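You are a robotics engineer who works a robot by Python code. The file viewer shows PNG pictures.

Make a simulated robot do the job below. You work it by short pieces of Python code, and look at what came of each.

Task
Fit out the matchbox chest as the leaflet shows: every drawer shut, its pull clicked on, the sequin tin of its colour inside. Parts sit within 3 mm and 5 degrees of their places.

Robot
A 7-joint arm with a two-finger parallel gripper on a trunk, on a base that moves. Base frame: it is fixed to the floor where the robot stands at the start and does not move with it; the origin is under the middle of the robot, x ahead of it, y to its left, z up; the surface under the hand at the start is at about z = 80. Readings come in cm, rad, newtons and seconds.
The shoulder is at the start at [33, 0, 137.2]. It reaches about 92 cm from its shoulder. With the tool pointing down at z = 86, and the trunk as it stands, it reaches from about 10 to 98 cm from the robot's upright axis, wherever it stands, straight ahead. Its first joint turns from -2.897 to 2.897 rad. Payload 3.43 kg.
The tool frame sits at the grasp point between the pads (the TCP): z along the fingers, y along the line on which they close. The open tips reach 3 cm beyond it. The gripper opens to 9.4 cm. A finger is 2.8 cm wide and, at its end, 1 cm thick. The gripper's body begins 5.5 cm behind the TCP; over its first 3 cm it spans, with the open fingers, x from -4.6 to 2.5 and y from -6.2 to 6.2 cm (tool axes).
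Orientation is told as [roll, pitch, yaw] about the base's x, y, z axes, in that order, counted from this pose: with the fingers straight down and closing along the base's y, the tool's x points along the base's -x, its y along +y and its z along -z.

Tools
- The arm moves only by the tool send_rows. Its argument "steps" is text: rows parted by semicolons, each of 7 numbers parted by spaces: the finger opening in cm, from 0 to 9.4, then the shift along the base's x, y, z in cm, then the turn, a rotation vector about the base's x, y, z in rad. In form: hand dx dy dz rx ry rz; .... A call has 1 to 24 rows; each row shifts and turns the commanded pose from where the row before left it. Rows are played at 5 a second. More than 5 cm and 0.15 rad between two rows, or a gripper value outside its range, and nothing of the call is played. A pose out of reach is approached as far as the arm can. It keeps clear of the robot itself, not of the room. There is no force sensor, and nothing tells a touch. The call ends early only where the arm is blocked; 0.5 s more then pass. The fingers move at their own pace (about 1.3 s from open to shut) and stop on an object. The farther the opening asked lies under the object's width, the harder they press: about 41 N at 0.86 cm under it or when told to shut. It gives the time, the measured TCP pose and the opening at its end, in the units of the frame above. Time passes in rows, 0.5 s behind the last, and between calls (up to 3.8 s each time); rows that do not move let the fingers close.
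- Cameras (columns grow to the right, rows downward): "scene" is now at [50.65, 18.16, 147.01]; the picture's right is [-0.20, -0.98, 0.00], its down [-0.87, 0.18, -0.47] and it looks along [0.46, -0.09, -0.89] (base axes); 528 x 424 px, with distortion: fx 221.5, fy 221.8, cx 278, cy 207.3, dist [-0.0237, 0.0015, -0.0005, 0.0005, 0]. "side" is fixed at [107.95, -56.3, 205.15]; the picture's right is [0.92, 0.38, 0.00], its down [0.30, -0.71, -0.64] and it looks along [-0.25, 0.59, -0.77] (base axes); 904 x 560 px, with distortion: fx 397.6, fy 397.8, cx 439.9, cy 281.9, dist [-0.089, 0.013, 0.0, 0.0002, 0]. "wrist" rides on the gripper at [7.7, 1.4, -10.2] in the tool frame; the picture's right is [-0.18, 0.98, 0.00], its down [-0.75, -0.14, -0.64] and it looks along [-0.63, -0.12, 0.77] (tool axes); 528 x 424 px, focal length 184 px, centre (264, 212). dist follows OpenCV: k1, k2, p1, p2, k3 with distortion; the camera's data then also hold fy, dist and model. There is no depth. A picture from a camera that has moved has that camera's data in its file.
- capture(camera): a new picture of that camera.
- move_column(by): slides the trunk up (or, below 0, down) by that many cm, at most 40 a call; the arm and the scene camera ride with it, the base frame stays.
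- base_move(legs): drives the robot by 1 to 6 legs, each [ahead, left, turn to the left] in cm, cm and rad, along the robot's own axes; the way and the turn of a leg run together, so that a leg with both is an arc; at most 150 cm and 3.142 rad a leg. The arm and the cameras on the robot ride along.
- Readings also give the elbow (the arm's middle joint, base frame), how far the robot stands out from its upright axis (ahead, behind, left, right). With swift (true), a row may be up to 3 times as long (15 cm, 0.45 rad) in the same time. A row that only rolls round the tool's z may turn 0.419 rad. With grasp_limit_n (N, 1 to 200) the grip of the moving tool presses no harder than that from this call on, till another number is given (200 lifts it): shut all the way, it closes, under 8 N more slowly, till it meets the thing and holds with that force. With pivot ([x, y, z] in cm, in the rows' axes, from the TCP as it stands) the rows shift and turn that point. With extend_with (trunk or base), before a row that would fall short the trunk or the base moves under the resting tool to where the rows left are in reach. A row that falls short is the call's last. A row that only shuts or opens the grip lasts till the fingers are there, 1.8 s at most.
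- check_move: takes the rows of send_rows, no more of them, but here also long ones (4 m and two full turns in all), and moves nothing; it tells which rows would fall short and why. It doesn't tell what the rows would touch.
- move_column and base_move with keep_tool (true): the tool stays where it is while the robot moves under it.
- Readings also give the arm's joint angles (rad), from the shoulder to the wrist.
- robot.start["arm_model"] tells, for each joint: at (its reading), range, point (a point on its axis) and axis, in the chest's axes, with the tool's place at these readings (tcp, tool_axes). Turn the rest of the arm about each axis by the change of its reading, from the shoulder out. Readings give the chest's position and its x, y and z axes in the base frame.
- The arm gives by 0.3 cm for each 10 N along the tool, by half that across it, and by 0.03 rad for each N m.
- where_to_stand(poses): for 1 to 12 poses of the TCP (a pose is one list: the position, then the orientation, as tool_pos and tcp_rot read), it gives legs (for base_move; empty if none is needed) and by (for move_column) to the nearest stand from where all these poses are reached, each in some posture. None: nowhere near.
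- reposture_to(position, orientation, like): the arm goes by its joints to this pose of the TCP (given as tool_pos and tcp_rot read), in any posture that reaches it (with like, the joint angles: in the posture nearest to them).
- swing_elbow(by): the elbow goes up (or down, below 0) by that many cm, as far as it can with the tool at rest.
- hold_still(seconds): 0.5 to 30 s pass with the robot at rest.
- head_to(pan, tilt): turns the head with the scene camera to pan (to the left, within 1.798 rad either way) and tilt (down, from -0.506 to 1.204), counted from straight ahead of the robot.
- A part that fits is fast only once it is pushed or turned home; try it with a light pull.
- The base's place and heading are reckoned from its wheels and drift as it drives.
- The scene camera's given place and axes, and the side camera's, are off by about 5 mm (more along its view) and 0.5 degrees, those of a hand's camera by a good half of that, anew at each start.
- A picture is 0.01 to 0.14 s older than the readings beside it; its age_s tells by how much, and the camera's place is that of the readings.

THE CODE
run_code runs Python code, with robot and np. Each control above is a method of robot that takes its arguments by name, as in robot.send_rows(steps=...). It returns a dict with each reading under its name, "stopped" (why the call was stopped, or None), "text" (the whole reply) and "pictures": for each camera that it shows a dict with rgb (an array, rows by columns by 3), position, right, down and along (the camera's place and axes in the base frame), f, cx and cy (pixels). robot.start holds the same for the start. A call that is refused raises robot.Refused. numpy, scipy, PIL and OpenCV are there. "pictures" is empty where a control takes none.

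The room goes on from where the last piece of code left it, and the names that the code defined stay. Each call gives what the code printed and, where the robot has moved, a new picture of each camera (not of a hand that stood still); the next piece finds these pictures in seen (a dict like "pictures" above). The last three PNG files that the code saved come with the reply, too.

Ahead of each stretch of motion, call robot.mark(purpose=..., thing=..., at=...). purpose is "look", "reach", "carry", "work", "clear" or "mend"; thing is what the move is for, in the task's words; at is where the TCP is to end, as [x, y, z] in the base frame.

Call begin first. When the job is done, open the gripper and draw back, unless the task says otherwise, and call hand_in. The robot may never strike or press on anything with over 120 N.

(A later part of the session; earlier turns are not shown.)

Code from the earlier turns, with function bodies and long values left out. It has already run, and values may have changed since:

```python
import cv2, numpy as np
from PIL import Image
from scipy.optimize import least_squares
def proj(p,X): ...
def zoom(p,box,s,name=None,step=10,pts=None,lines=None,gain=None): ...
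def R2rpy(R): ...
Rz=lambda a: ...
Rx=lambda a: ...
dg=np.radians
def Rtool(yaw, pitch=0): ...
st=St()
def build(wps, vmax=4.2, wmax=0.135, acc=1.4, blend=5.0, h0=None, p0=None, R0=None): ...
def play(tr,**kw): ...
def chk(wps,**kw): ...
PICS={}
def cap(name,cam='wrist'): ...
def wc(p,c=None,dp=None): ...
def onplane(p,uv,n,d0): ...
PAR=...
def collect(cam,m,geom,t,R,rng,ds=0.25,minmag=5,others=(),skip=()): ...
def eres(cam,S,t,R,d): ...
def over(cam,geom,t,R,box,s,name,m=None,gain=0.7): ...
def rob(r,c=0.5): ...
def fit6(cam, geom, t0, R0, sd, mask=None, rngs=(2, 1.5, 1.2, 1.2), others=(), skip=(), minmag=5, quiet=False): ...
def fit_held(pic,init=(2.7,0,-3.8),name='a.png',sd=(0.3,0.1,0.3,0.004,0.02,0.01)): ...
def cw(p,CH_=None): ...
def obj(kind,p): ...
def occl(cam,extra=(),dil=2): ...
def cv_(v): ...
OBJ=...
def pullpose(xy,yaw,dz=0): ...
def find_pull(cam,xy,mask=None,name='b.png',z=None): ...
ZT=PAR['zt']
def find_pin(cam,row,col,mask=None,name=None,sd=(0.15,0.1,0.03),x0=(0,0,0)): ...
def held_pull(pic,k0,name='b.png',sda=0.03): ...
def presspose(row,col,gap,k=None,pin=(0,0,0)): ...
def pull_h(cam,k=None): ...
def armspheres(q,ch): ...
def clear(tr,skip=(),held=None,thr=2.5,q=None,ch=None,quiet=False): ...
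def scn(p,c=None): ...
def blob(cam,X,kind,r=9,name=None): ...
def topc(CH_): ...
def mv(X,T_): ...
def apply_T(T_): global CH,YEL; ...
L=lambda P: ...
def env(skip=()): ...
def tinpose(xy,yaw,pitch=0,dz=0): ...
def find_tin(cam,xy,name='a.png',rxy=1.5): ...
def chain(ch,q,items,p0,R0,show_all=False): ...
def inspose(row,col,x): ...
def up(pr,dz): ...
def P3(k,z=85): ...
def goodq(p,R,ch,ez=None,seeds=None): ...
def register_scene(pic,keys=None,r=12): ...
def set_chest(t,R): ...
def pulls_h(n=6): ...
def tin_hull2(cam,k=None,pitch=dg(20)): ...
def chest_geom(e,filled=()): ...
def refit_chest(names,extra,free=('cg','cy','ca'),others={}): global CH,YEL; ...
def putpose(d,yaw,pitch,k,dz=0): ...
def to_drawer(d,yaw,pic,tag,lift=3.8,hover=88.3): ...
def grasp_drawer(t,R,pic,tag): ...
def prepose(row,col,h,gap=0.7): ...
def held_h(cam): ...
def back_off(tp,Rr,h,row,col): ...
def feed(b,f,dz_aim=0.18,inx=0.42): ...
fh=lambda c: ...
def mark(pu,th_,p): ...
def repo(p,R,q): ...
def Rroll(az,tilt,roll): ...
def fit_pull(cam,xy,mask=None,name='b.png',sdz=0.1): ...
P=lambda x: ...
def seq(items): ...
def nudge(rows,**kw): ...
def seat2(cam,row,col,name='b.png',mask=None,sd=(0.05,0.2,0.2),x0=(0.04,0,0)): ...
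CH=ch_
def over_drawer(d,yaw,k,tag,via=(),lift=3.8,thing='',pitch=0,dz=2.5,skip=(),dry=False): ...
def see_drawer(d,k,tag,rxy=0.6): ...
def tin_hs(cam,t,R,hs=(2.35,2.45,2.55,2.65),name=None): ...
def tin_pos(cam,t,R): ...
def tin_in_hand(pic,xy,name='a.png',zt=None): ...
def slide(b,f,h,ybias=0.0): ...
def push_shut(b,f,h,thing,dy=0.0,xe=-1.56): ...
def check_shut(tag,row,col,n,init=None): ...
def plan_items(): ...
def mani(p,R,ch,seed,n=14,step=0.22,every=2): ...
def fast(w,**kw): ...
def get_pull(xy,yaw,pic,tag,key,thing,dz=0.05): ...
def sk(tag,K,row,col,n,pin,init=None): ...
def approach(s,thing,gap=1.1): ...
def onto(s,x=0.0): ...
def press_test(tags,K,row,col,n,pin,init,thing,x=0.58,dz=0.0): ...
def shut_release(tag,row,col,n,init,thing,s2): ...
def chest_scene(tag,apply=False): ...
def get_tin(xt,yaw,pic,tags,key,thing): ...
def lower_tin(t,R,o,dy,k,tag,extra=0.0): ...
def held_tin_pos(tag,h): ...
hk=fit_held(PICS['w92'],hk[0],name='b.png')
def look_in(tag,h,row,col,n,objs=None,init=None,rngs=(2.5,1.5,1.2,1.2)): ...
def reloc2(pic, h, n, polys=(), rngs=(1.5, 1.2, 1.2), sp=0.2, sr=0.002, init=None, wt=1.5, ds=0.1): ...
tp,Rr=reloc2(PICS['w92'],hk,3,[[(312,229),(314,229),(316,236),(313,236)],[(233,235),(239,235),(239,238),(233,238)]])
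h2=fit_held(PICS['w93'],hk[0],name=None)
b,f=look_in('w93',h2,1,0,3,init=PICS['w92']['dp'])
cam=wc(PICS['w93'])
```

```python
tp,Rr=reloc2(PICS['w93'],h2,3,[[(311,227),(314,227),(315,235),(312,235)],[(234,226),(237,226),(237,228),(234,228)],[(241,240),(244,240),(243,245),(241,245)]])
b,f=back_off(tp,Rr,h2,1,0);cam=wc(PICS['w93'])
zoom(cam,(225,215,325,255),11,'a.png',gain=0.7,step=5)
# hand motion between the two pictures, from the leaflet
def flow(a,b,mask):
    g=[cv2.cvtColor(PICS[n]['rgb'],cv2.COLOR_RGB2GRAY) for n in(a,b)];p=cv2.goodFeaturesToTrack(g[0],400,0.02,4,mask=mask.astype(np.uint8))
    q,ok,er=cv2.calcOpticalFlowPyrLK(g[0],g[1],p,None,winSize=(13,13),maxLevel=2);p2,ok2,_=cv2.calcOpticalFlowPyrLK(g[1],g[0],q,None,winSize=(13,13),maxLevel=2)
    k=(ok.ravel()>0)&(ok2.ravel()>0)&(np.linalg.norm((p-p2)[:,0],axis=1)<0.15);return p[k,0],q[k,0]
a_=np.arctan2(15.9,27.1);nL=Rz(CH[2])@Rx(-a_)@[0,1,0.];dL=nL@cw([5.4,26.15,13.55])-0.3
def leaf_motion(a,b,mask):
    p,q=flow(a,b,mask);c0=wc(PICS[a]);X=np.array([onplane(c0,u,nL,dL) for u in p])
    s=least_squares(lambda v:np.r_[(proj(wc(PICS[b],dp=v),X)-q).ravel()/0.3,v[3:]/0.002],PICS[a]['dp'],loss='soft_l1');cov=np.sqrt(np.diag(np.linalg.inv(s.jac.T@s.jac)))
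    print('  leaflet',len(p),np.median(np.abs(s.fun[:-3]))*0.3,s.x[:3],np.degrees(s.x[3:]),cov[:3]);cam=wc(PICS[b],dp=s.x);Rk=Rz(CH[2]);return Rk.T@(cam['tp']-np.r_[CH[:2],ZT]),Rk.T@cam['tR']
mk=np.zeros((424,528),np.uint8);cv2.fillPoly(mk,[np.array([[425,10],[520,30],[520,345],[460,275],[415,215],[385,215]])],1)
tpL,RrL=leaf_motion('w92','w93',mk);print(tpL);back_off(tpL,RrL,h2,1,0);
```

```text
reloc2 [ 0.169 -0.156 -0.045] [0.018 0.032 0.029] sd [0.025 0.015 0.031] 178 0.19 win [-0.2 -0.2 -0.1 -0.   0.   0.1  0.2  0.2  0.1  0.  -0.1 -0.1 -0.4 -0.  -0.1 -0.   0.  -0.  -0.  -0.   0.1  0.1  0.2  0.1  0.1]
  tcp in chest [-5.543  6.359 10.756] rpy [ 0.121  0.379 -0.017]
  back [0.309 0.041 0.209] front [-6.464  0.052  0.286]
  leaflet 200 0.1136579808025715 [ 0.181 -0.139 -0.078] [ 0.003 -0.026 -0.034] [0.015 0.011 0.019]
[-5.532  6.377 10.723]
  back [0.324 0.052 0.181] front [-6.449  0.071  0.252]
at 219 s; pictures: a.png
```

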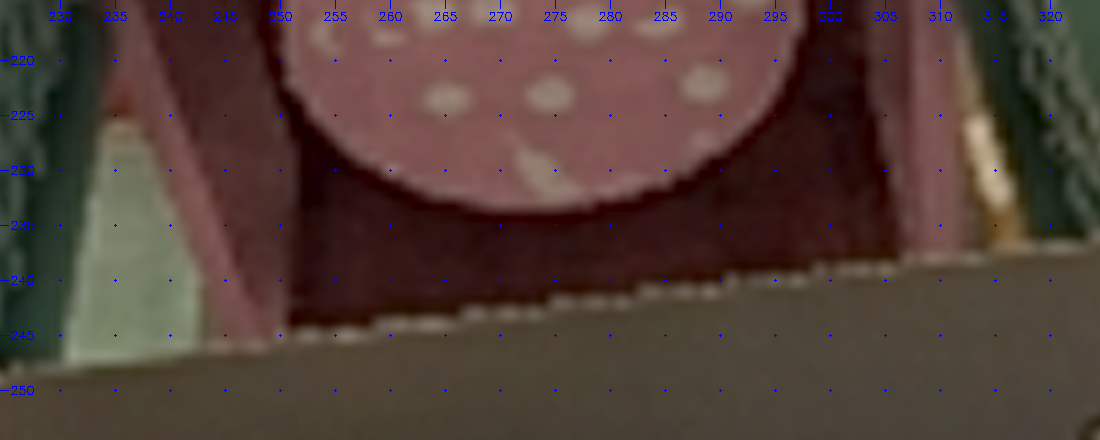

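```python
slide(b,f,h2)
cap('w94');h3=fit_held(PICS['w94'],hk[0],name='b.png');b,f=look_in('w94',h3,1,0,3,init=PICS['w93']['dp'])
```

```text
slide [ 3.8  -0.05 -0.1 ]
t 220.7 stop None tcp [87.24 28.04 91.36] rpy [0.002, 0.003, -0.05] gap 5.74 err [-0.167 -0.108 -0.137] [0.002 0.003 0.006] 
  q [ 0.269  0.922 -1.824  1.915  0.885 -1.585  1.758] elbow [82.6, -5.97, 113.88] chest [ 53.76  -1.1  137.1 ] base [20.56, -0.62, -0.023]
  fit6 d [-0.032  0.002  0.068] [-0.015  0.098  0.11 ] sd [0.022 0.014 0.038] [0.218 0.254 0.246] n 132 med 0.2
  held [ 2.458 -0.025 -3.81 ] [-0.015  0.098  0.11 ] back bottom [ 5.845 -0.018 -3.816] front bottom [-0.928 -0.031 -3.804]
  reloc [0.084 0.043 0.108] [-0.031  0.125  0.184] sd [0.023 0.023 0.028] [(442, 0.19)]
  tcp in chest [-1.865  6.362 10.762] rpy [0.034 0.432 0.164]
  back [3.951 0.067 0.281] front [-2.822  0.034  0.344]
at 221 s; pictures: scene, wrist, side, b.png, a.png
```

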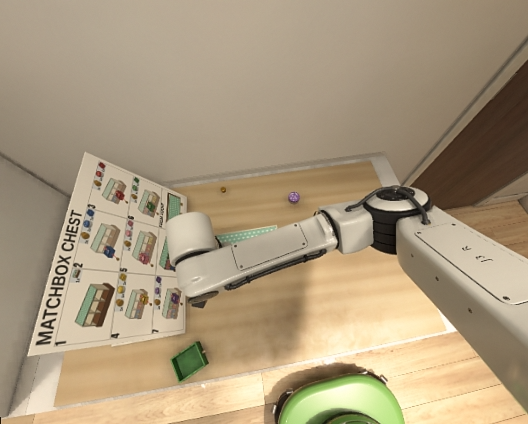

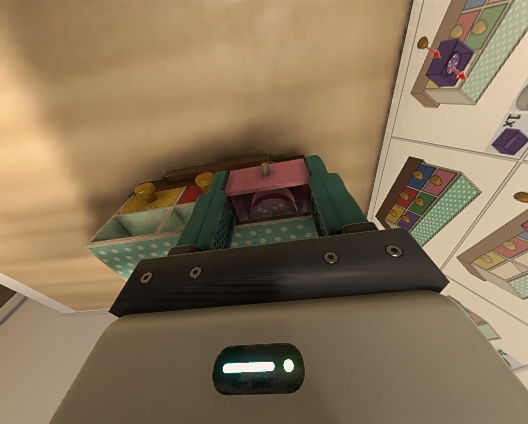

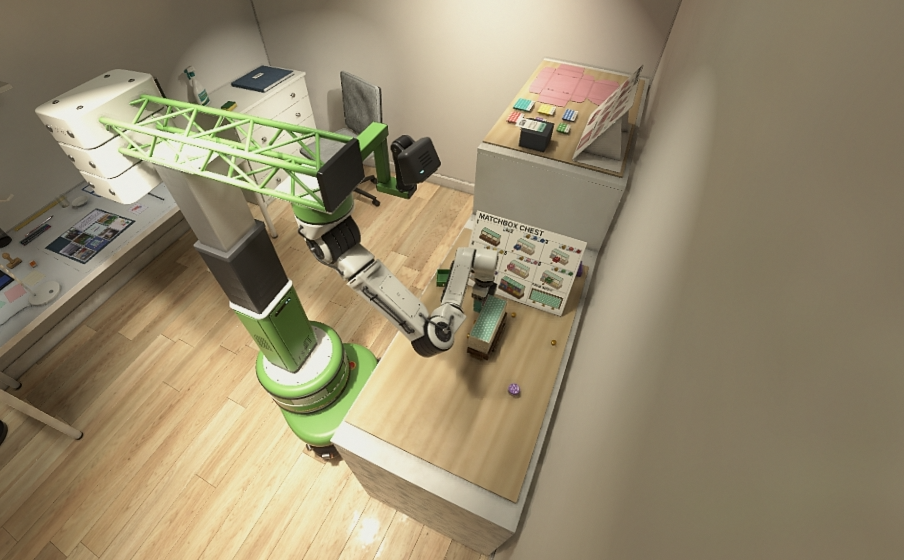

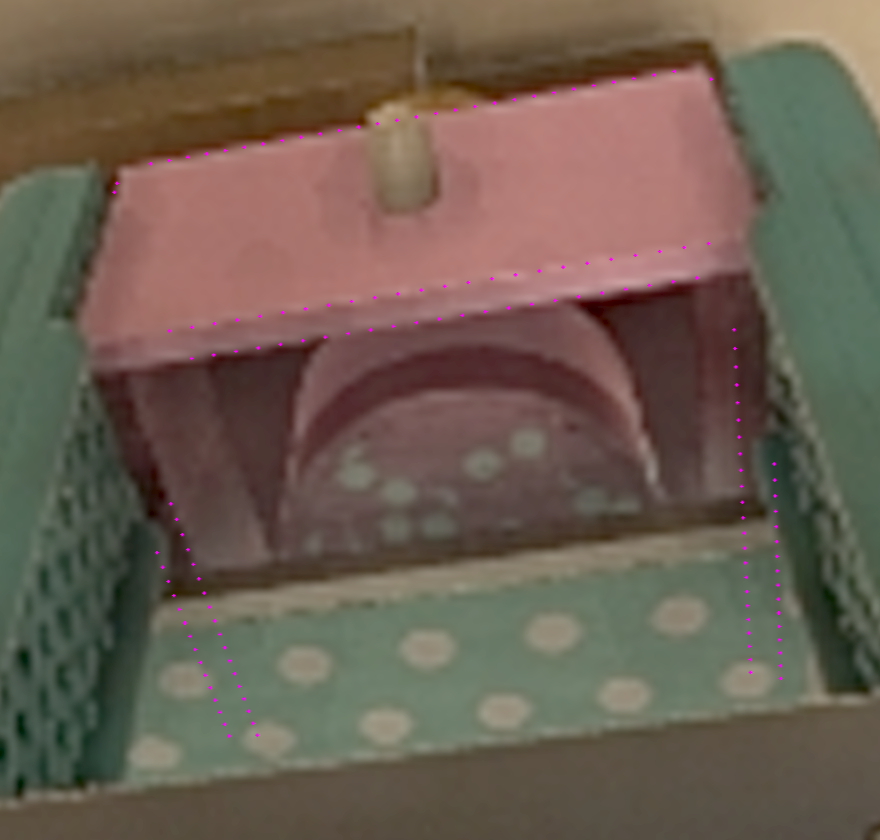

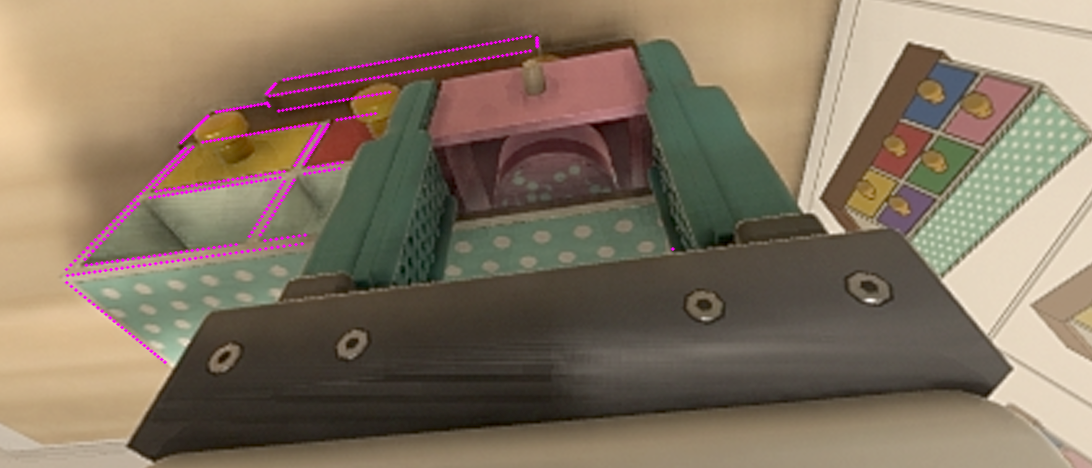

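```python
b[2]-=0.06;f[2]-=0.06
push_shut(b,f,h3,'pink drawer',dy=-0.03)
pinK=check_shut('w95',1,0,3,PICS['w94']['dp'])
```

```text
t 225.8 stop None tcp [87.62 28.11 91.14] rpy [0.0, -0.001, -0.052] gap 2.57 err [-0.118  0.009 -0.144] [-0.    -0.001  0.004] 
  q [ 0.267  0.918 -1.822  1.906  0.878 -1.583  1.752] elbow [82.62, -5.83, 113.59] chest [ 53.73  -1.11 136.91] base [20.56, -0.62, -0.023]
  reloc [ 0.    -0.062  0.236] [-0.001  0.592  0.257] sd [0.016 0.018 0.019] [(523, 0.4)]
  tcp in chest [-1.541  6.285 10.748] rpy [-0.029  0.571  0.169]
  fit6 d [0. 0. 0.] [0. 0. 0.] sd [0.3  0.05 0.02] [0.057 0.057 0.172] n 0 med None
  drawer off [-0.05  0.    0.  ]
  pin offset [ 0.128 -0.078  0.008] n 34 med 0.29
at 226 s; pictures: scene, wrist, side, a.png, b.png
```

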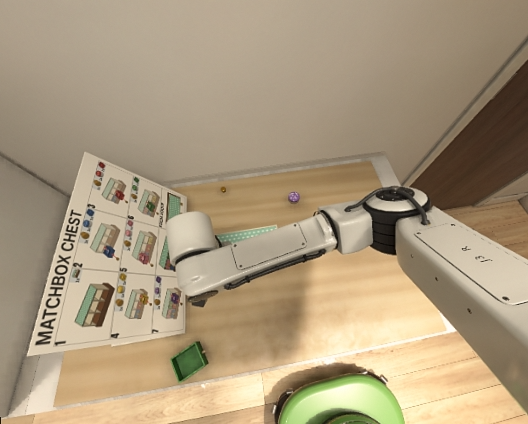

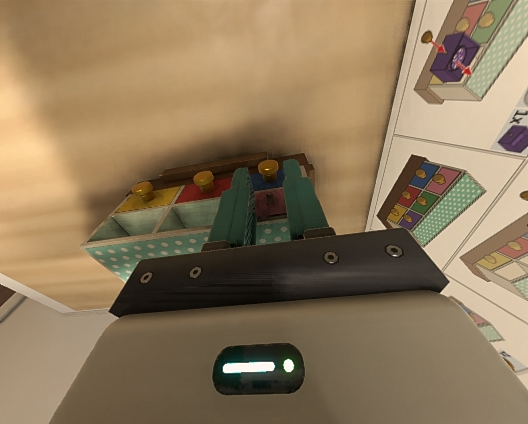

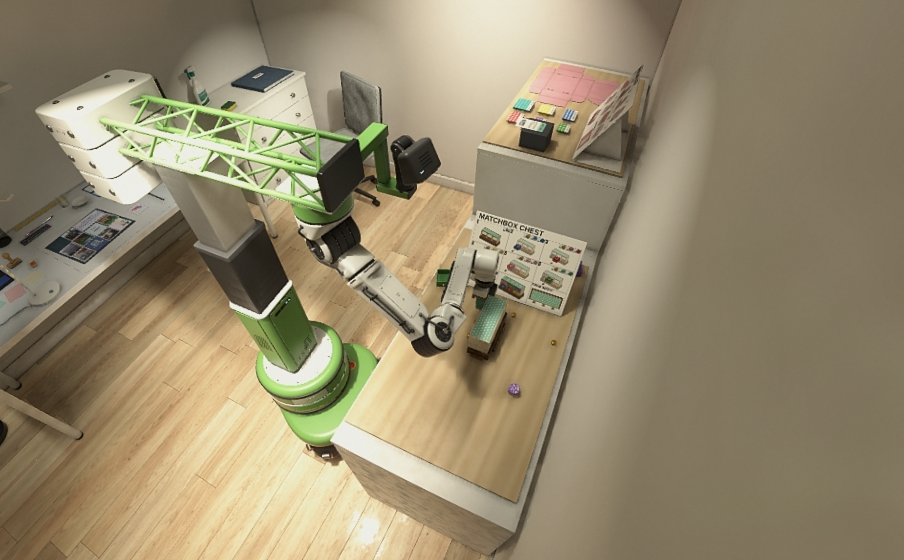

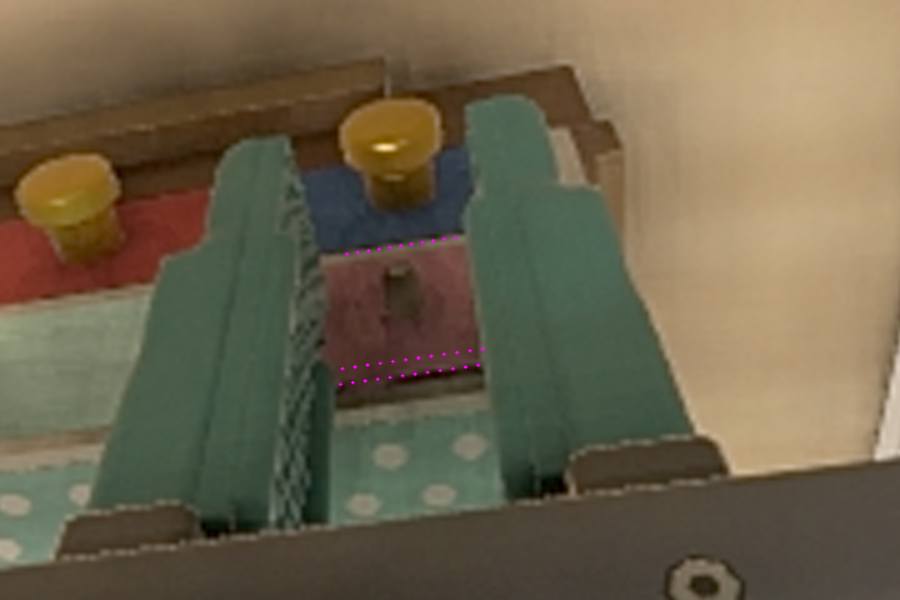

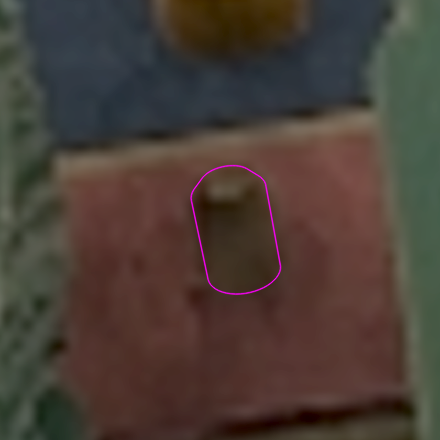

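```python
def leaf_dp(a,b,mask,sr=0.002):
    p,q=flow(a,b,mask);c0=wc(PICS[a]);X=np.array([onplane(c0,u,nL,dL) for u in p])
    s=least_squares(lambda v:np.r_[(proj(wc(PICS[b],dp=v),X)-q).ravel()/0.3,v[3:]/sr],PICS[a]['dp'],loss='soft_l1');print('  leaflet',len(p),round(np.median(np.abs(s.fun[:-3]))*0.3,2),s.x[:3],np.degrees(s.x[3:]));return s.x
G_=chest_geom(PAR);S_=G_[0];cle=[i for i,sg in enumerate(S_) if sg[:,0].min()<-0.05];print(len(S_),cle)
def chest_free(tag,dp,extra,name=None):
    cam=wc(PICS[tag],dp=dp);m=occl(cam,extra(cam));t,R=fit6(cam,G_,np.r_[CH[:2],ZT],Rz(CH[2]),[.3,.3,.3,.02,.03,.02],m,skip=cle,rngs=(2,1.5,1.2,1.2))
    if name: over(cam,G_,t,R,(70,140,340,290),4,name,m)
    return t,R
mk=np.zeros((424,528),np.uint8);cv2.fillPoly(mk,[np.array([[425,10],[520,30],[520,345],[460,275],[415,215],[385,215]])],1)
chest_free('w94',PICS['w94']['dp'],lambda c:held_h(c)+pulls_h(3))
d95=leaf_dp('w94','w95',mk);chest_free('w95',d95,lambda c:pulls_h(3),'a.png')
cam=wc(PICS['w95'],dp=d95);print(Rz(CH[2]).T@(cam['tp']-np.r_[CH[:2],ZT]))
over(cam,G_,np.r_[CH[:2],ZT],Rz(CH[2]),(70,140,340,290),4,'b.png',occl(cam))
```

```text
51 [36, 37, 46, 47, 48, 49, 50]
  fit6 d [ 0.045 -0.084 -0.078] [-0.38   0.028 -0.239] sd [0.034 0.044 0.039] [0.194 0.116 0.132] n 313 med 0.16
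  leaflet 219 0.05 [-0.063  0.027  0.024] [-0.076  0.212  0.246]
  fit6 d [-0.072  0.073  0.07 ] [-0.065  0.218  0.012] sd [0.013 0.014 0.014] [0.103 0.092 0.079] n 459 med 0.18
[-1.609  6.372 10.536]
at 226 s; pictures: a.png, b.png
```

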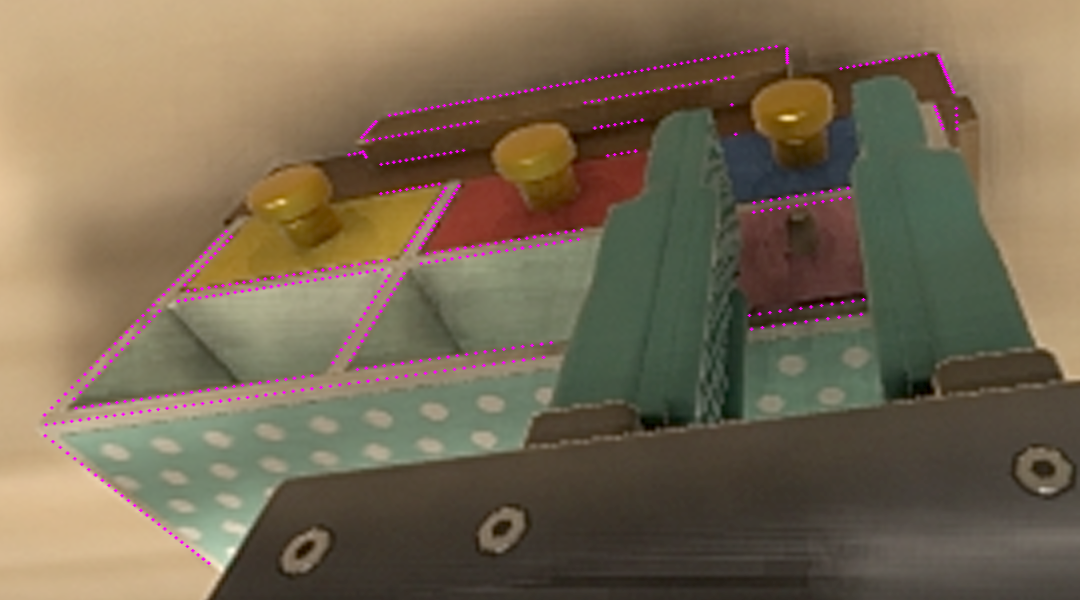

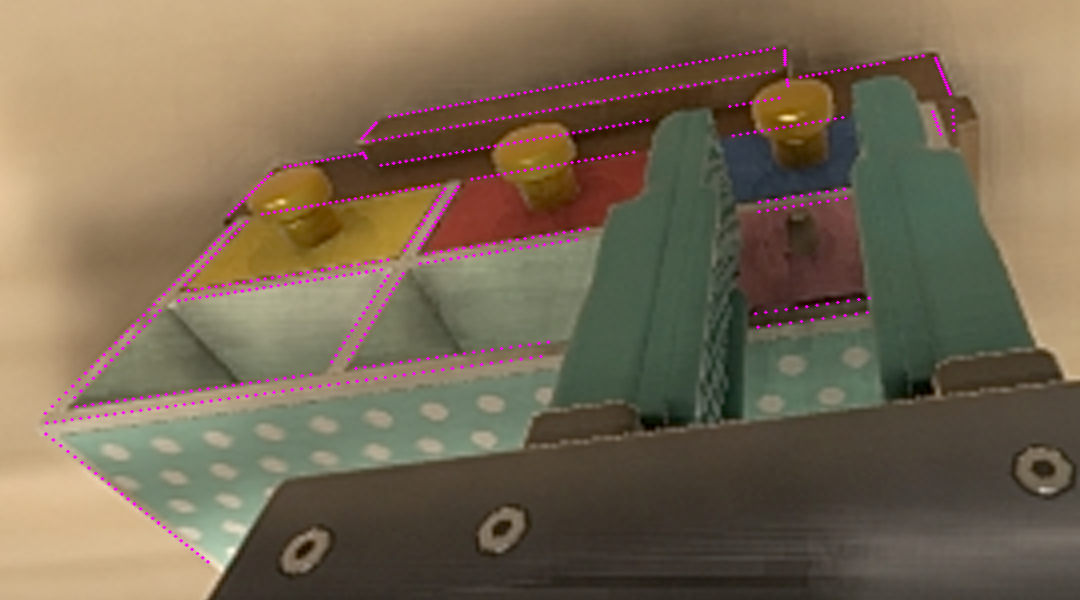

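```python
PICS['w95']['dp']=d95;cam=wc(PICS['w95']);pinK=find_pin(cam,1,0,occl(cam,dil=1),name='c.png')
non=[i for i in range(len(S_)) if i not in cle]
for tag in('w77','w78','w79','w80','w81','w56','w57','w58','w59','w60'):
    cam=wc(PICS[tag]);m=occl(cam,pull_h(cam)+pulls_h(3));print(tag)
    t1,R1=fit6(cam,G_,np.r_[CH[:2],ZT]+([0,0,0]),Rz(CH[2]),[.3,.3,.3,.01,.003,.02],m,skip=cle,quiet=True)
    t2,R2=fit6(cam,G_,t1,R1,[.01,.1,.3,.001,.001,.001],m,skip=non,quiet=True)
    print('   cleat rel chest',R1.T@(t2-t1))
ims=[]
for tag in('w78','w79','w80'):
    c=proj(wc(PICS[tag]),cw([0,8,0.7]))[0];ims.append(zoom(PICS[tag],(int(c[0])-40,int(c[1])-22,int(c[0])+40,int(c[1])+22),5,gain=0.7,step=0))
Image.fromarray(np.vstack(ims)).save('a.png')
```

```text
pin offset [-0.05   0.023  0.001] n 35 med 0.29
w77
   cleat rel chest [ 0.    -0.049 -0.002]
w78
   cleat rel chest [ 0.002 -0.046 -0.002]
w79
   cleat rel chest [-0.    -0.047 -0.055]
w80
   cleat rel chest [ 0.002 -0.037 -0.003]
w81
   cleat rel chest [ 0.002 -0.035 -0.003]
w56
   cleat rel chest [ 0.003 -0.027  0.   ]
w57
   cleat rel chest [ 0.004 -0.031  0.006]
w58
   cleat rel chest [ 0.     0.001 -0.049]
w59
   cleat rel chest [ 0.002  0.005 -0.01 ]
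w60
   cleat rel chest [ 0.001  0.011 -0.009]
at 226 s; pictures: c.png, a.png
```

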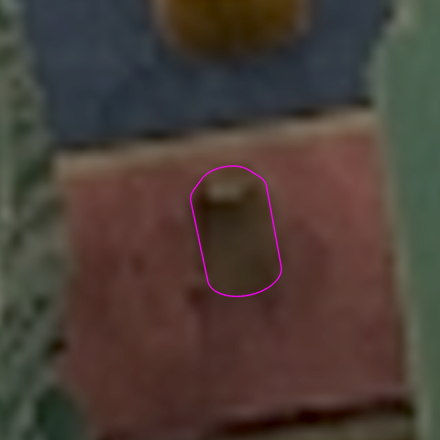

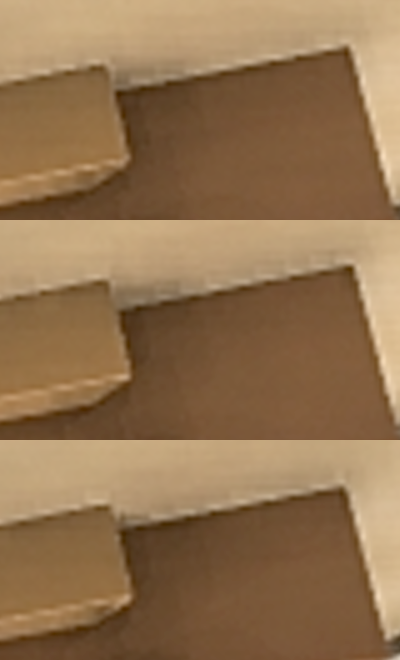

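```python
cam=wc(PICS['w87']);xE=find_pull(cam,OBJ['E'][1],occl(cam),name='a.png');cam=wc(PICS['w90']);xC=find_pull(cam,OBJ['C'][1],occl(cam),name='b.png');xP=find_tin(cam,OBJ['ptin'][1],name='c.png')
print(OBJ['E'],OBJ['C'],OBJ['ptin']);OBJ['E']=('p',xE);OBJ['C']=('p',xC);OBJ['ptin']=('t',xP)
def way_E(yw_,dzh=4.5):
    pE,RE=pullpose(xE,dg(yw_),dzh);az=yw_-180
    return [(st.p+cv_([-1.8,0,0.6]),st.R,2.6,1.2),(st.p+cv_([-1.5,0,6.5]),Rtool(dg(5),dg(10)),3.0,3),([101,25,99],Rroll(az*0.6,32,95),3.5),(pE+[-2,-1.5,3.5],RE,3.5,2),(pE,RE,3.5)]
for yw_ in(195,210,225,240):
    w=way_E(yw_)+[(*pullpose(xE,dg(yw_)),3.0,0)];print(yw_);clear(build(w),thr=3.5,skip=('E','table'));chk(w)
```

```text
pull at [116.27   26.187  -0.069] n 85 med 0.25
  pull at [99.608 32.466 -0.016] n 61 med 0.18
  tin [107.603   3.342   1.86 ] 0.1598453045137327
('p', array([116.175,  25.953])) ('p', array([99.647, 32.345])) ('t', array([107.286,   3.136]))
195
  rows 32 ik err 0.0 margin 0.21 q [ 0.05  1.16 -2.35  1.05  0.2  -0.63 -1.11] elbow [ 87.  -0. 120.] | near: arm-chest 0.3@31, fing-chest 0.7@0, arm-plinth 7.2@31
32 rows; every row is in reach
  my ik [ 0.05  1.16 -2.35  1.05  0.2  -0.63 -1.11] 0.0 elbow [ 87.  -0. 120.] lowest 114
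210
  rows 34 ik err 0.0 margin 0.2 q [ 0.13  1.15 -2.35  1.01 -0.01 -0.37 -1.17] elbow [ 87.  -3. 119.] | near: fing-chest 0.7@0, arm-chest 2.0@33
34 rows; every row is in reach
  my ik [ 0.13  1.15 -2.35  1.01 -0.01 -0.37 -1.17] 0.0 elbow [ 87.  -3. 119.] lowest 114
225
  rows 36 ik err 0.0 margin 0.2 q [ 0.19  1.09 -2.24  0.88 -0.21 -0.06 -1.32] elbow [ 86.  -4. 118.] | near: fing-chest 0.7@0, arm-chest 4.6@35
36 rows; every row is in reach
  my ik [ 0.19  1.09 -2.24  0.88 -0.21 -0.06 -1.32] 0.0 elbow [ 86.  -4. 118.] lowest 114
240
  rows 37 ik err 0.0 margin 0.22 q [ 0.16  1.07 -2.21  0.74 -0.02  0.24 -1.7 ] elbow [ 85.  -3. 117.] | near: fing-chest 0.7@0, body-wall 3.3@35, cam-wall 3.4@35, arm-chest 6.7@36
37 rows; every row is in reach
  my ik [ 0.16  1.07 -2.21  0.74 -0.02  0.24 -1.7 ] 0.0 elbow [ 85.  -3. 117.] lowest 114
at 226 s; pictures: scene, wrist, side, a.png, b.png, c.png
```

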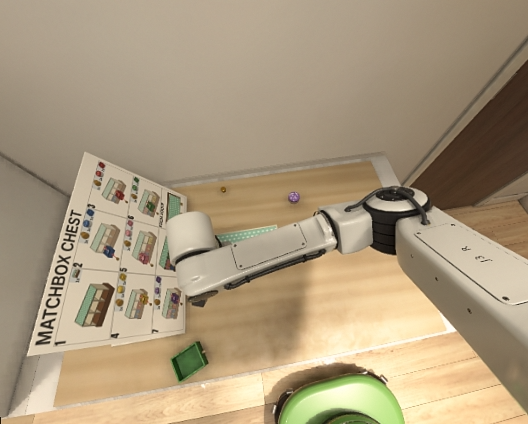

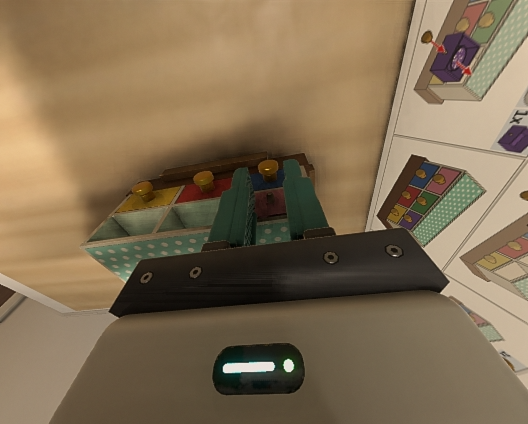

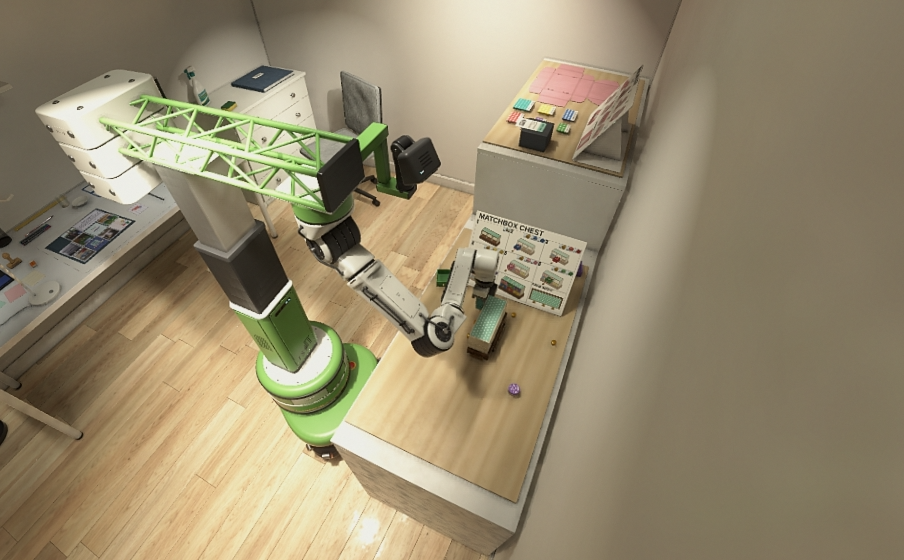

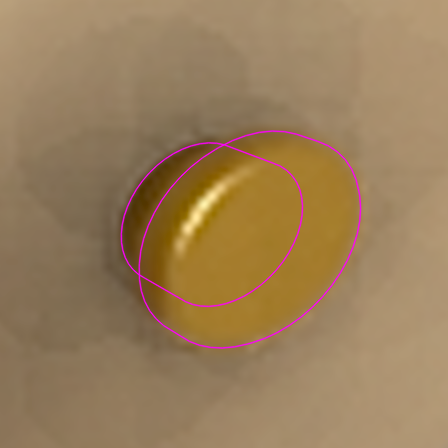

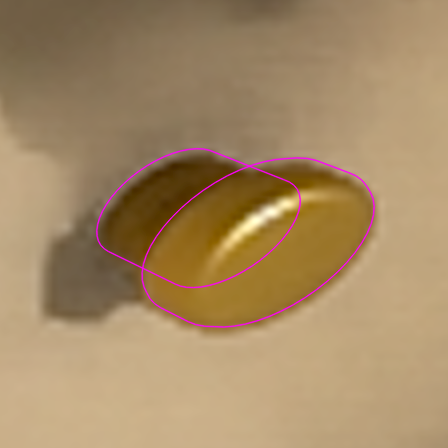

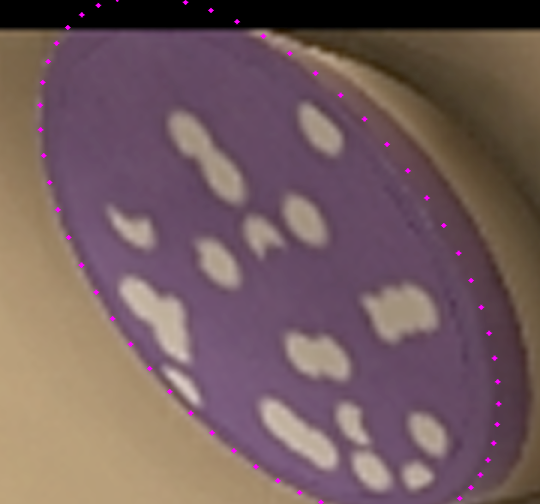

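```python
w=way_E(221);tr=build(w,vmax=4.5,wmax=0.143,acc=1.5);clear(tr,thr=4)
mark('reach','pull for the pink drawer',w[-1][0]);play(tr)
cap('w96');cam=wc(PICS['w96']);xE=find_pull(cam,xE,occl(cam))
pg,Rg=pullpose(xE,dg(221),0.05);clear(build([(pg,Rg,3.0)],vmax=2),thr=4,skip=('E',));
```

```text
rows 32 ik err 0.0 margin 0.2 q [ 0.21  1.25 -2.35  1.13 -0.05 -0.23 -1.28] elbow [ 88.  -6. 123.] | near: fing-chest 0.8@0, fing-E 3.3@31, fing-wall 3.9@31, arm-chest 6.5@31
t 233.4 stop None tcp [115.14  25.41  88.4 ] rpy [0.006, 0.788, -2.418] gap 3.41 err [-0.276 -0.035 -0.205] [-0.001 -0.005  0.004] 
  q [ 0.204  1.241 -2.328  1.14  -0.031 -0.246 -1.326] elbow [87.73, -5.99, 122.52] chest [ 53.68  -1.2  137.03] base [20.57, -0.62, -0.023]
  pull at [116.448  26.293  -0.033] n 69 med 0.22
  rows 4 ik err 0.0 margin 0.24 q [ 0.17  1.1  -2.27  0.91 -0.15 -0.14 -1.29] elbow [ 86.  -4. 118.] | near: fing-table 0.4@3, cam-wall 3.9@3, arm-chest 3.9@3, fing-wall 3.9@0
at 233 s; pictures: scene, wrist, side, b.png
```

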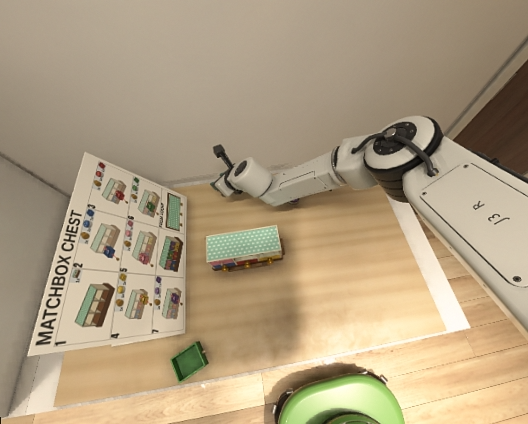

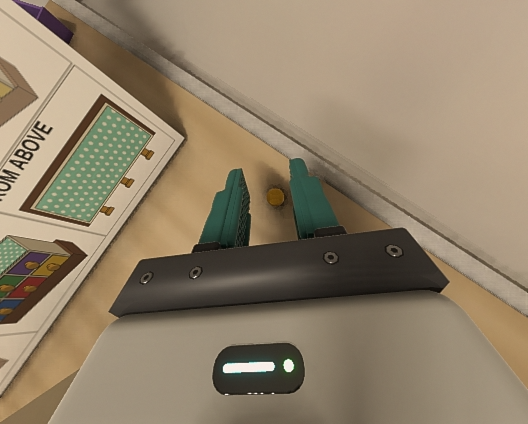

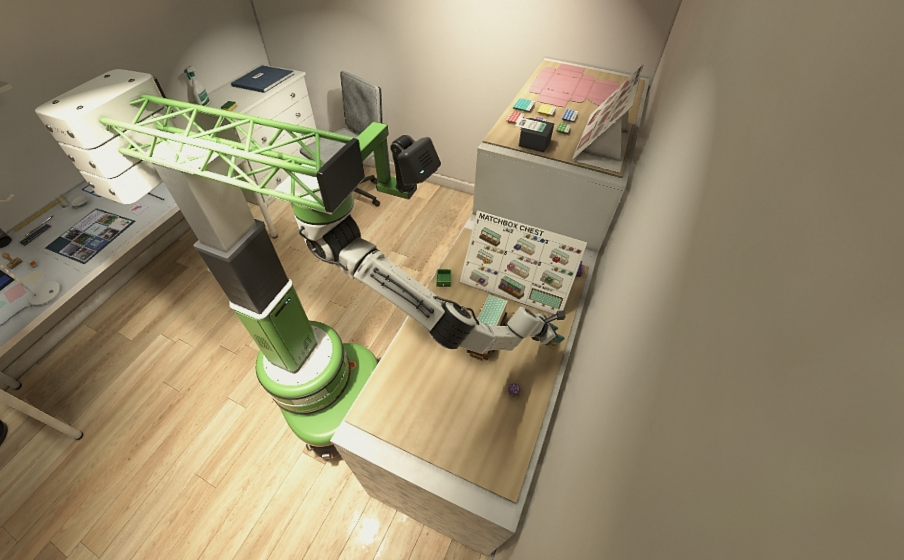

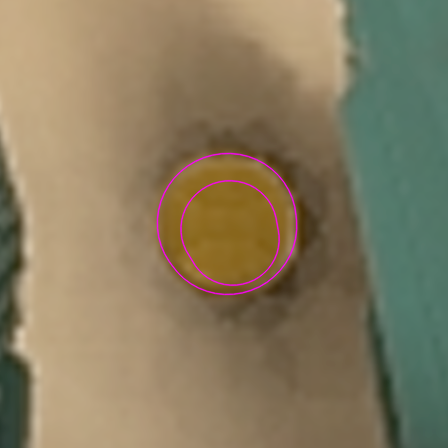

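```python
k0=get_pull(xE,dg(221),PICS['w96'],'w97','E','pull for the pink drawer',dz=0.05)
```

```text
rows 5 ik err 0.0 margin 0.24 q [ 0.16  1.11 -2.27  0.9  -0.14 -0.13 -1.29] elbow [ 86.  -4. 118.] | near: fing-table 0.5@4, arm-chest 4.2@4
t 234.7 stop None tcp [115.67  25.47  84.19] rpy [0.006, 0.787, -2.421] gap 3.01 err [-0.175 -0.095 -0.13 ] [-0.002 -0.004  0.001] 
  q [ 0.159  1.096 -2.248  0.923 -0.093 -0.154 -1.368] elbow [85.62, -3.74, 118.06] chest [ 53.68  -1.2  137.03] base [20.57, -0.62, -0.023]
  pull at [116.414  26.291  -0.069] n 90 med 0.15
  head in tool [-0.879 -0.125  2.423]
at 235 s; pictures: scene, wrist, side, b.png
```

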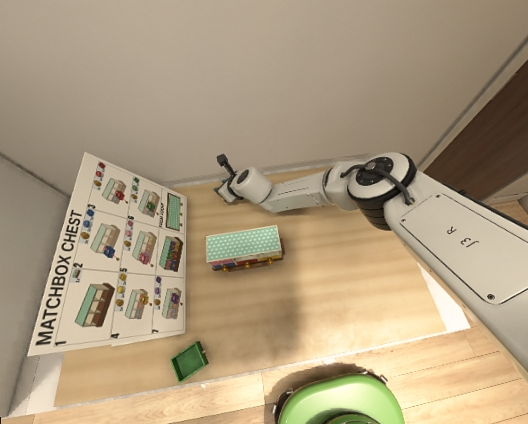

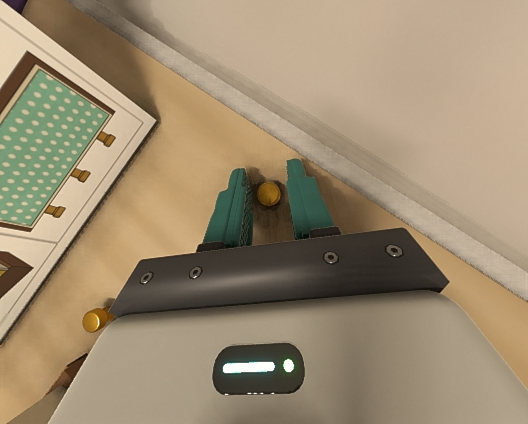

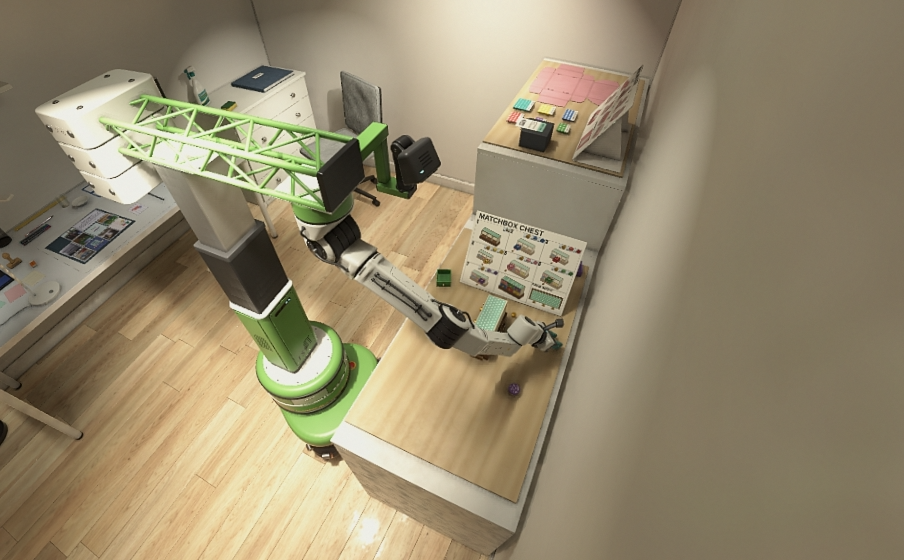

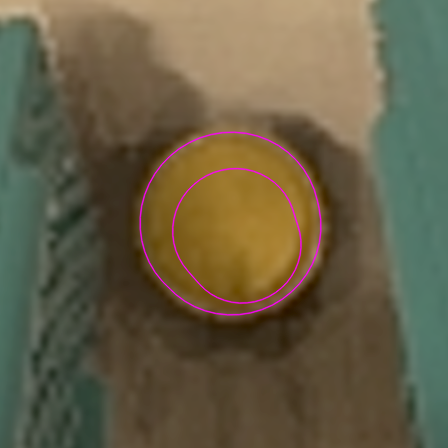

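```python
d=st.R@(k0-[-0.78,-0.03,2.37]);print(d);p1=st.p+d
play([(2.6,p1,st.R.copy()),(0,p1,st.R.copy())],grasp_limit_n=40);OBJ.pop('E')
cap('w98');K4=held_pull(PICS['w98'],np.array([-0.78,-0.03,2.37]))
pp,Rp=presspose(1,0,2.3,K4,pinK);pp=pp+[0,0,0.25]
w=[(st.p+[-0.5,-0.3,6],st.R,0,3),([104,24,98.5],Rroll(22,45,125),0),([84,27,98],Rroll(0,45,25),0,5),(pp+[-1.8,0,2.0],Rp,0,1.5),(pp,Rp,0)]
tr=build(w,vmax=4.5,wmax=0.143,acc=1.5);clear(tr,thr=4);chk(w+[(pp+cv_([3,0,0]),Rp,0,0)])
```

```text
[-0.087  0.051 -0.107]
t 235.6 stop None tcp [115.67  25.59  84.08] rpy [0.006, 0.787, -2.421] gap 1.57 err [-0.088 -0.025 -0.133] [-0.002 -0.004  0.001] 
  q [ 0.161  1.096 -2.248  0.927 -0.094 -0.157 -1.368] elbow [85.62, -3.74, 118.06] chest [ 53.68  -1.2  137.03] base [20.57, -0.62, -0.023]
  head in tool [-0.766 -0.038  2.358] d [ 0.001 -0.008 -0.018] n 55 med 0.45
  rows 31 ik err 0.0 margin 0.25 q [ 0.67  0.25 -2.14  1.81 -0.57 -1.63  1.49] elbow [ 61.  -3. 101.] | near: fing-table 1.5@0, fing-chest 2.6@30, cam-wall 3.8@0, arm-chest 4.1@0
33 rows; every row is in reach
  my ik [ 0.66  0.2  -2.01  1.77 -0.59 -1.55  1.39] 0.0 elbow [ 60.  -2. 100.] lowest 100
at 236 s; pictures: scene, wrist, side, b.png
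```

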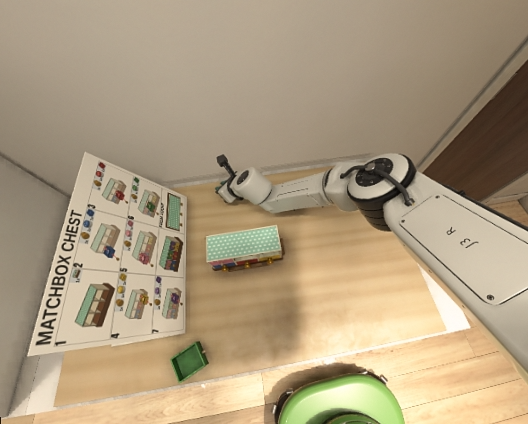

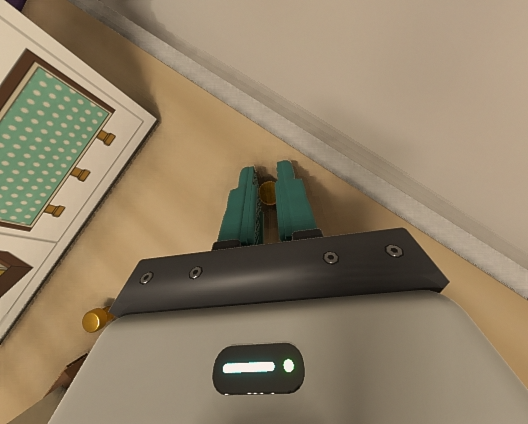

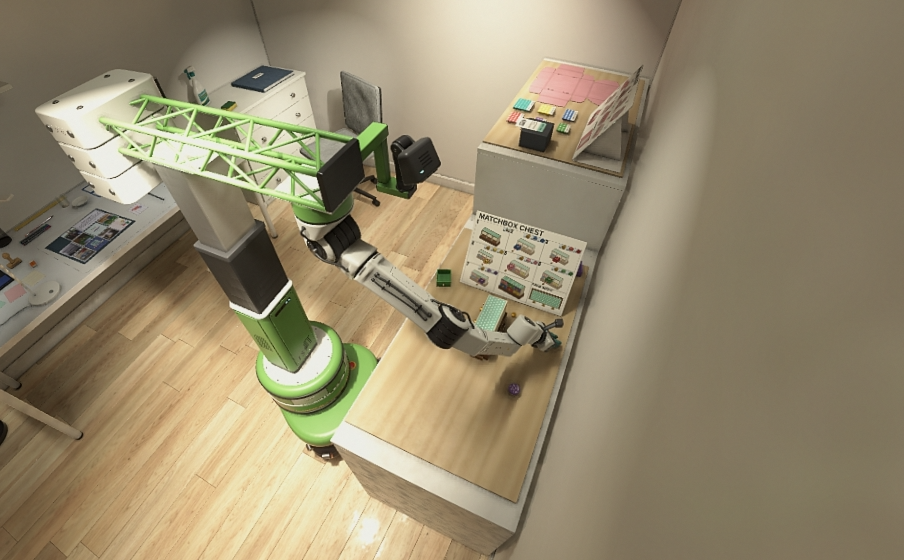

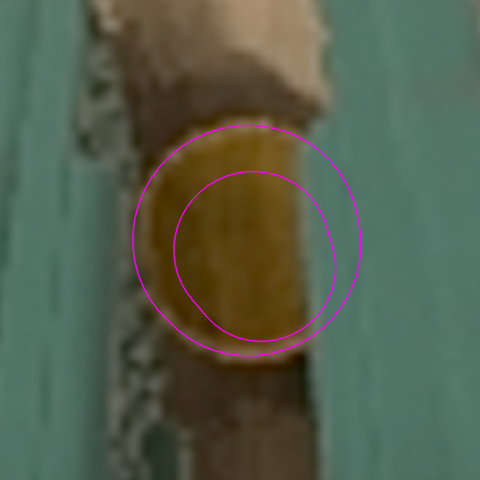

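```python
mark('carry','pull for the pink drawer',pp);play(tr)
cap('w99');K4b=held_pull(PICS['w99'],K4)
K4=(K4+K4b)/2;s=sk('w99',K4,1,0,3,pinK)
```

```text
t 242.8 stop None tcp [83.3  28.13 90.17] rpy [-0.003, -0.784, -0.043] gap 1.56 err [-0.07  -0.122 -0.082] [-0.002  0.001  0.005] 
  q [ 0.815  0.192 -2.236  1.799 -0.628 -1.58   1.424] elbow [59.16, -2.71, 100.21] chest [ 53.66  -1.2  137.05] base [20.56, -0.62, -0.023]
  head in tool [-0.734 -0.047  2.376] d [ 0.035 -0.008 -0.01 ] n 44 med 0.19
  reloc [-0.047 -0.003 -0.2  ] [0.038 0.022 0.085] sd [0.018 0.014 0.013] [(802, 0.24)]
  tcp in chest [-5.847  6.199  9.245] rpy [ -0.035 -44.862   0.386]
  socket from pin foot [-2.4   -0.14  -0.144] axis deg [ 0.362 -0.138]
at 243 s; pictures: scene, wrist, side, b.png, a.png
```

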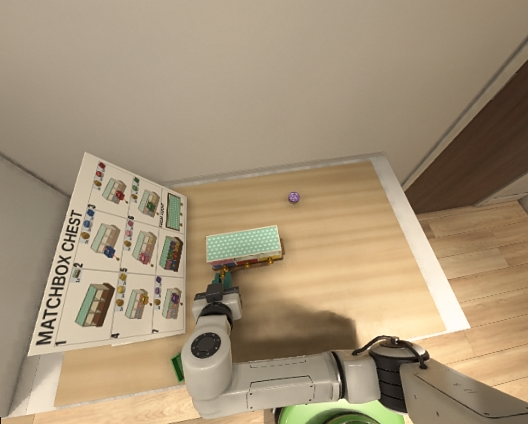

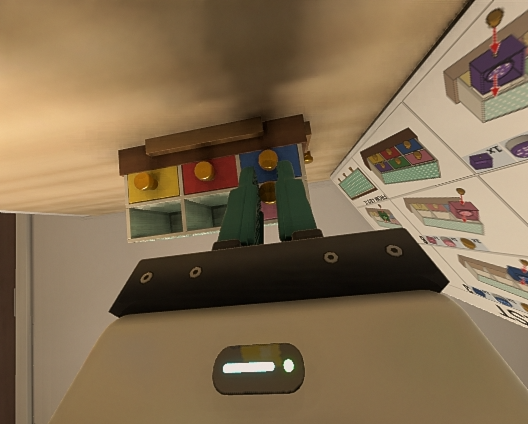

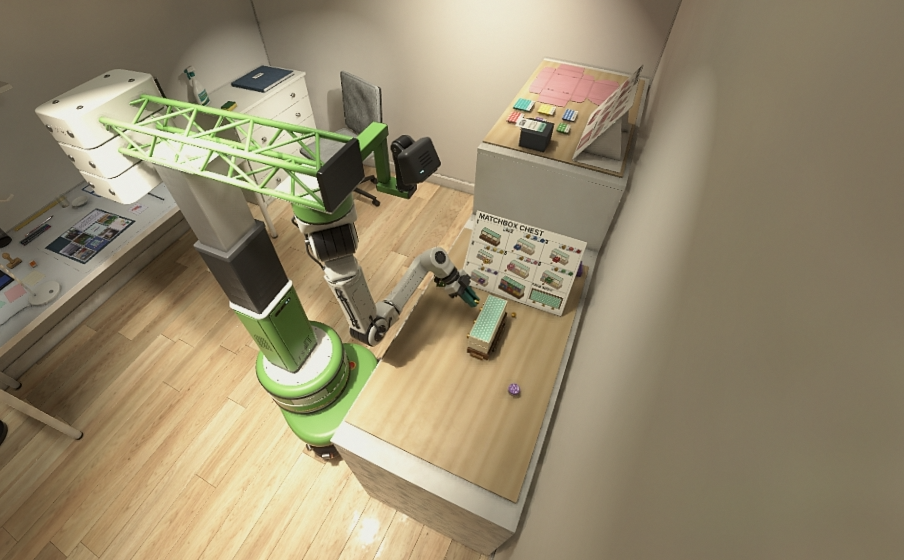

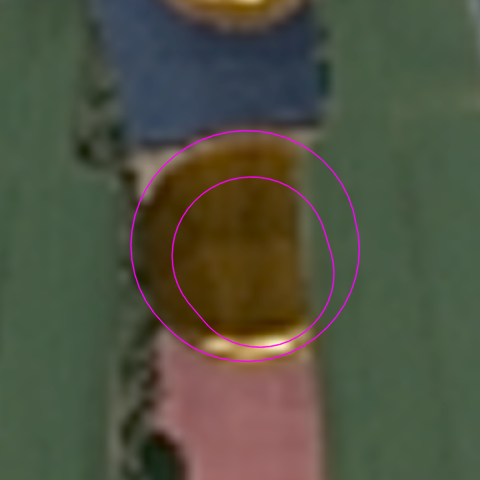

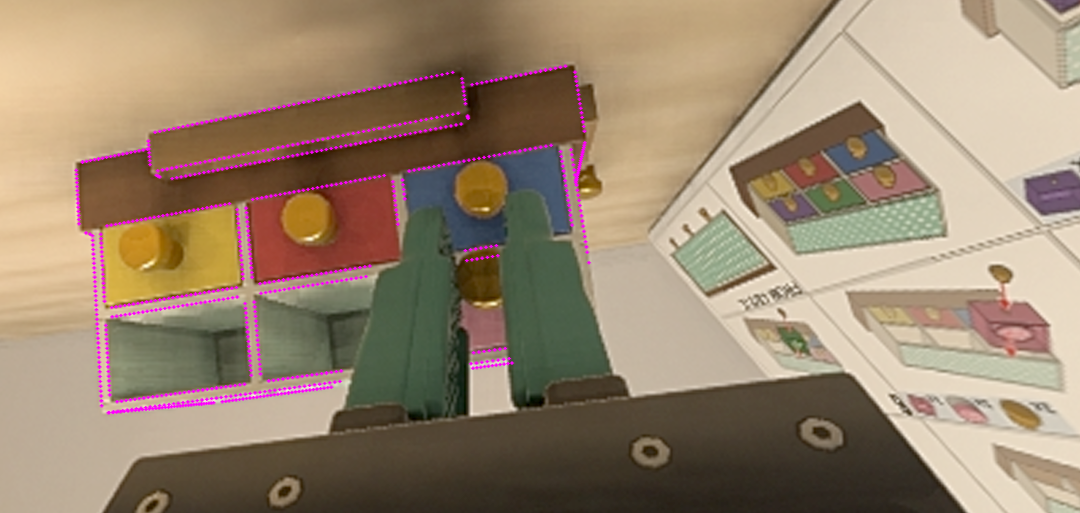

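```python
approach(s,'pull for the pink drawer')
cap('w100');s=sk('w100',K4,1,0,3,pinK,PICS['w99']['dp']);held_pull(PICS['w100'],K4);
```

```text
t 243.7 stop None tcp [84.43 28.34 90.24] rpy [-0.003, -0.784, -0.043] gap 1.56 err [-0.245  0.013 -0.156] [-0.002  0.001  0.005] 
  q [ 0.81   0.166 -2.182  1.785 -0.635 -1.55   1.381] elbow [58.68, -1.89, 100.27] chest [ 53.67  -1.19 137.05] base [20.57, -0.62, -0.023]
  reloc [-0.032 -0.134 -0.218] [ 0.059 -0.066  0.085] sd [0.016 0.011 0.011] [(840, 0.23)]
  tcp in chest [-4.713  6.351  9.359] rpy [ -0.087 -44.826   0.475]
  socket from pin foot [-1.267  0.013 -0.032] axis deg [ 0.413 -0.174]
  head in tool [-0.747 -0.011  2.37 ] d [ 0.005  0.031 -0.   ] n 56 med 0.21
at 244 s; pictures: scene, wrist, side, a.png, b.png
```

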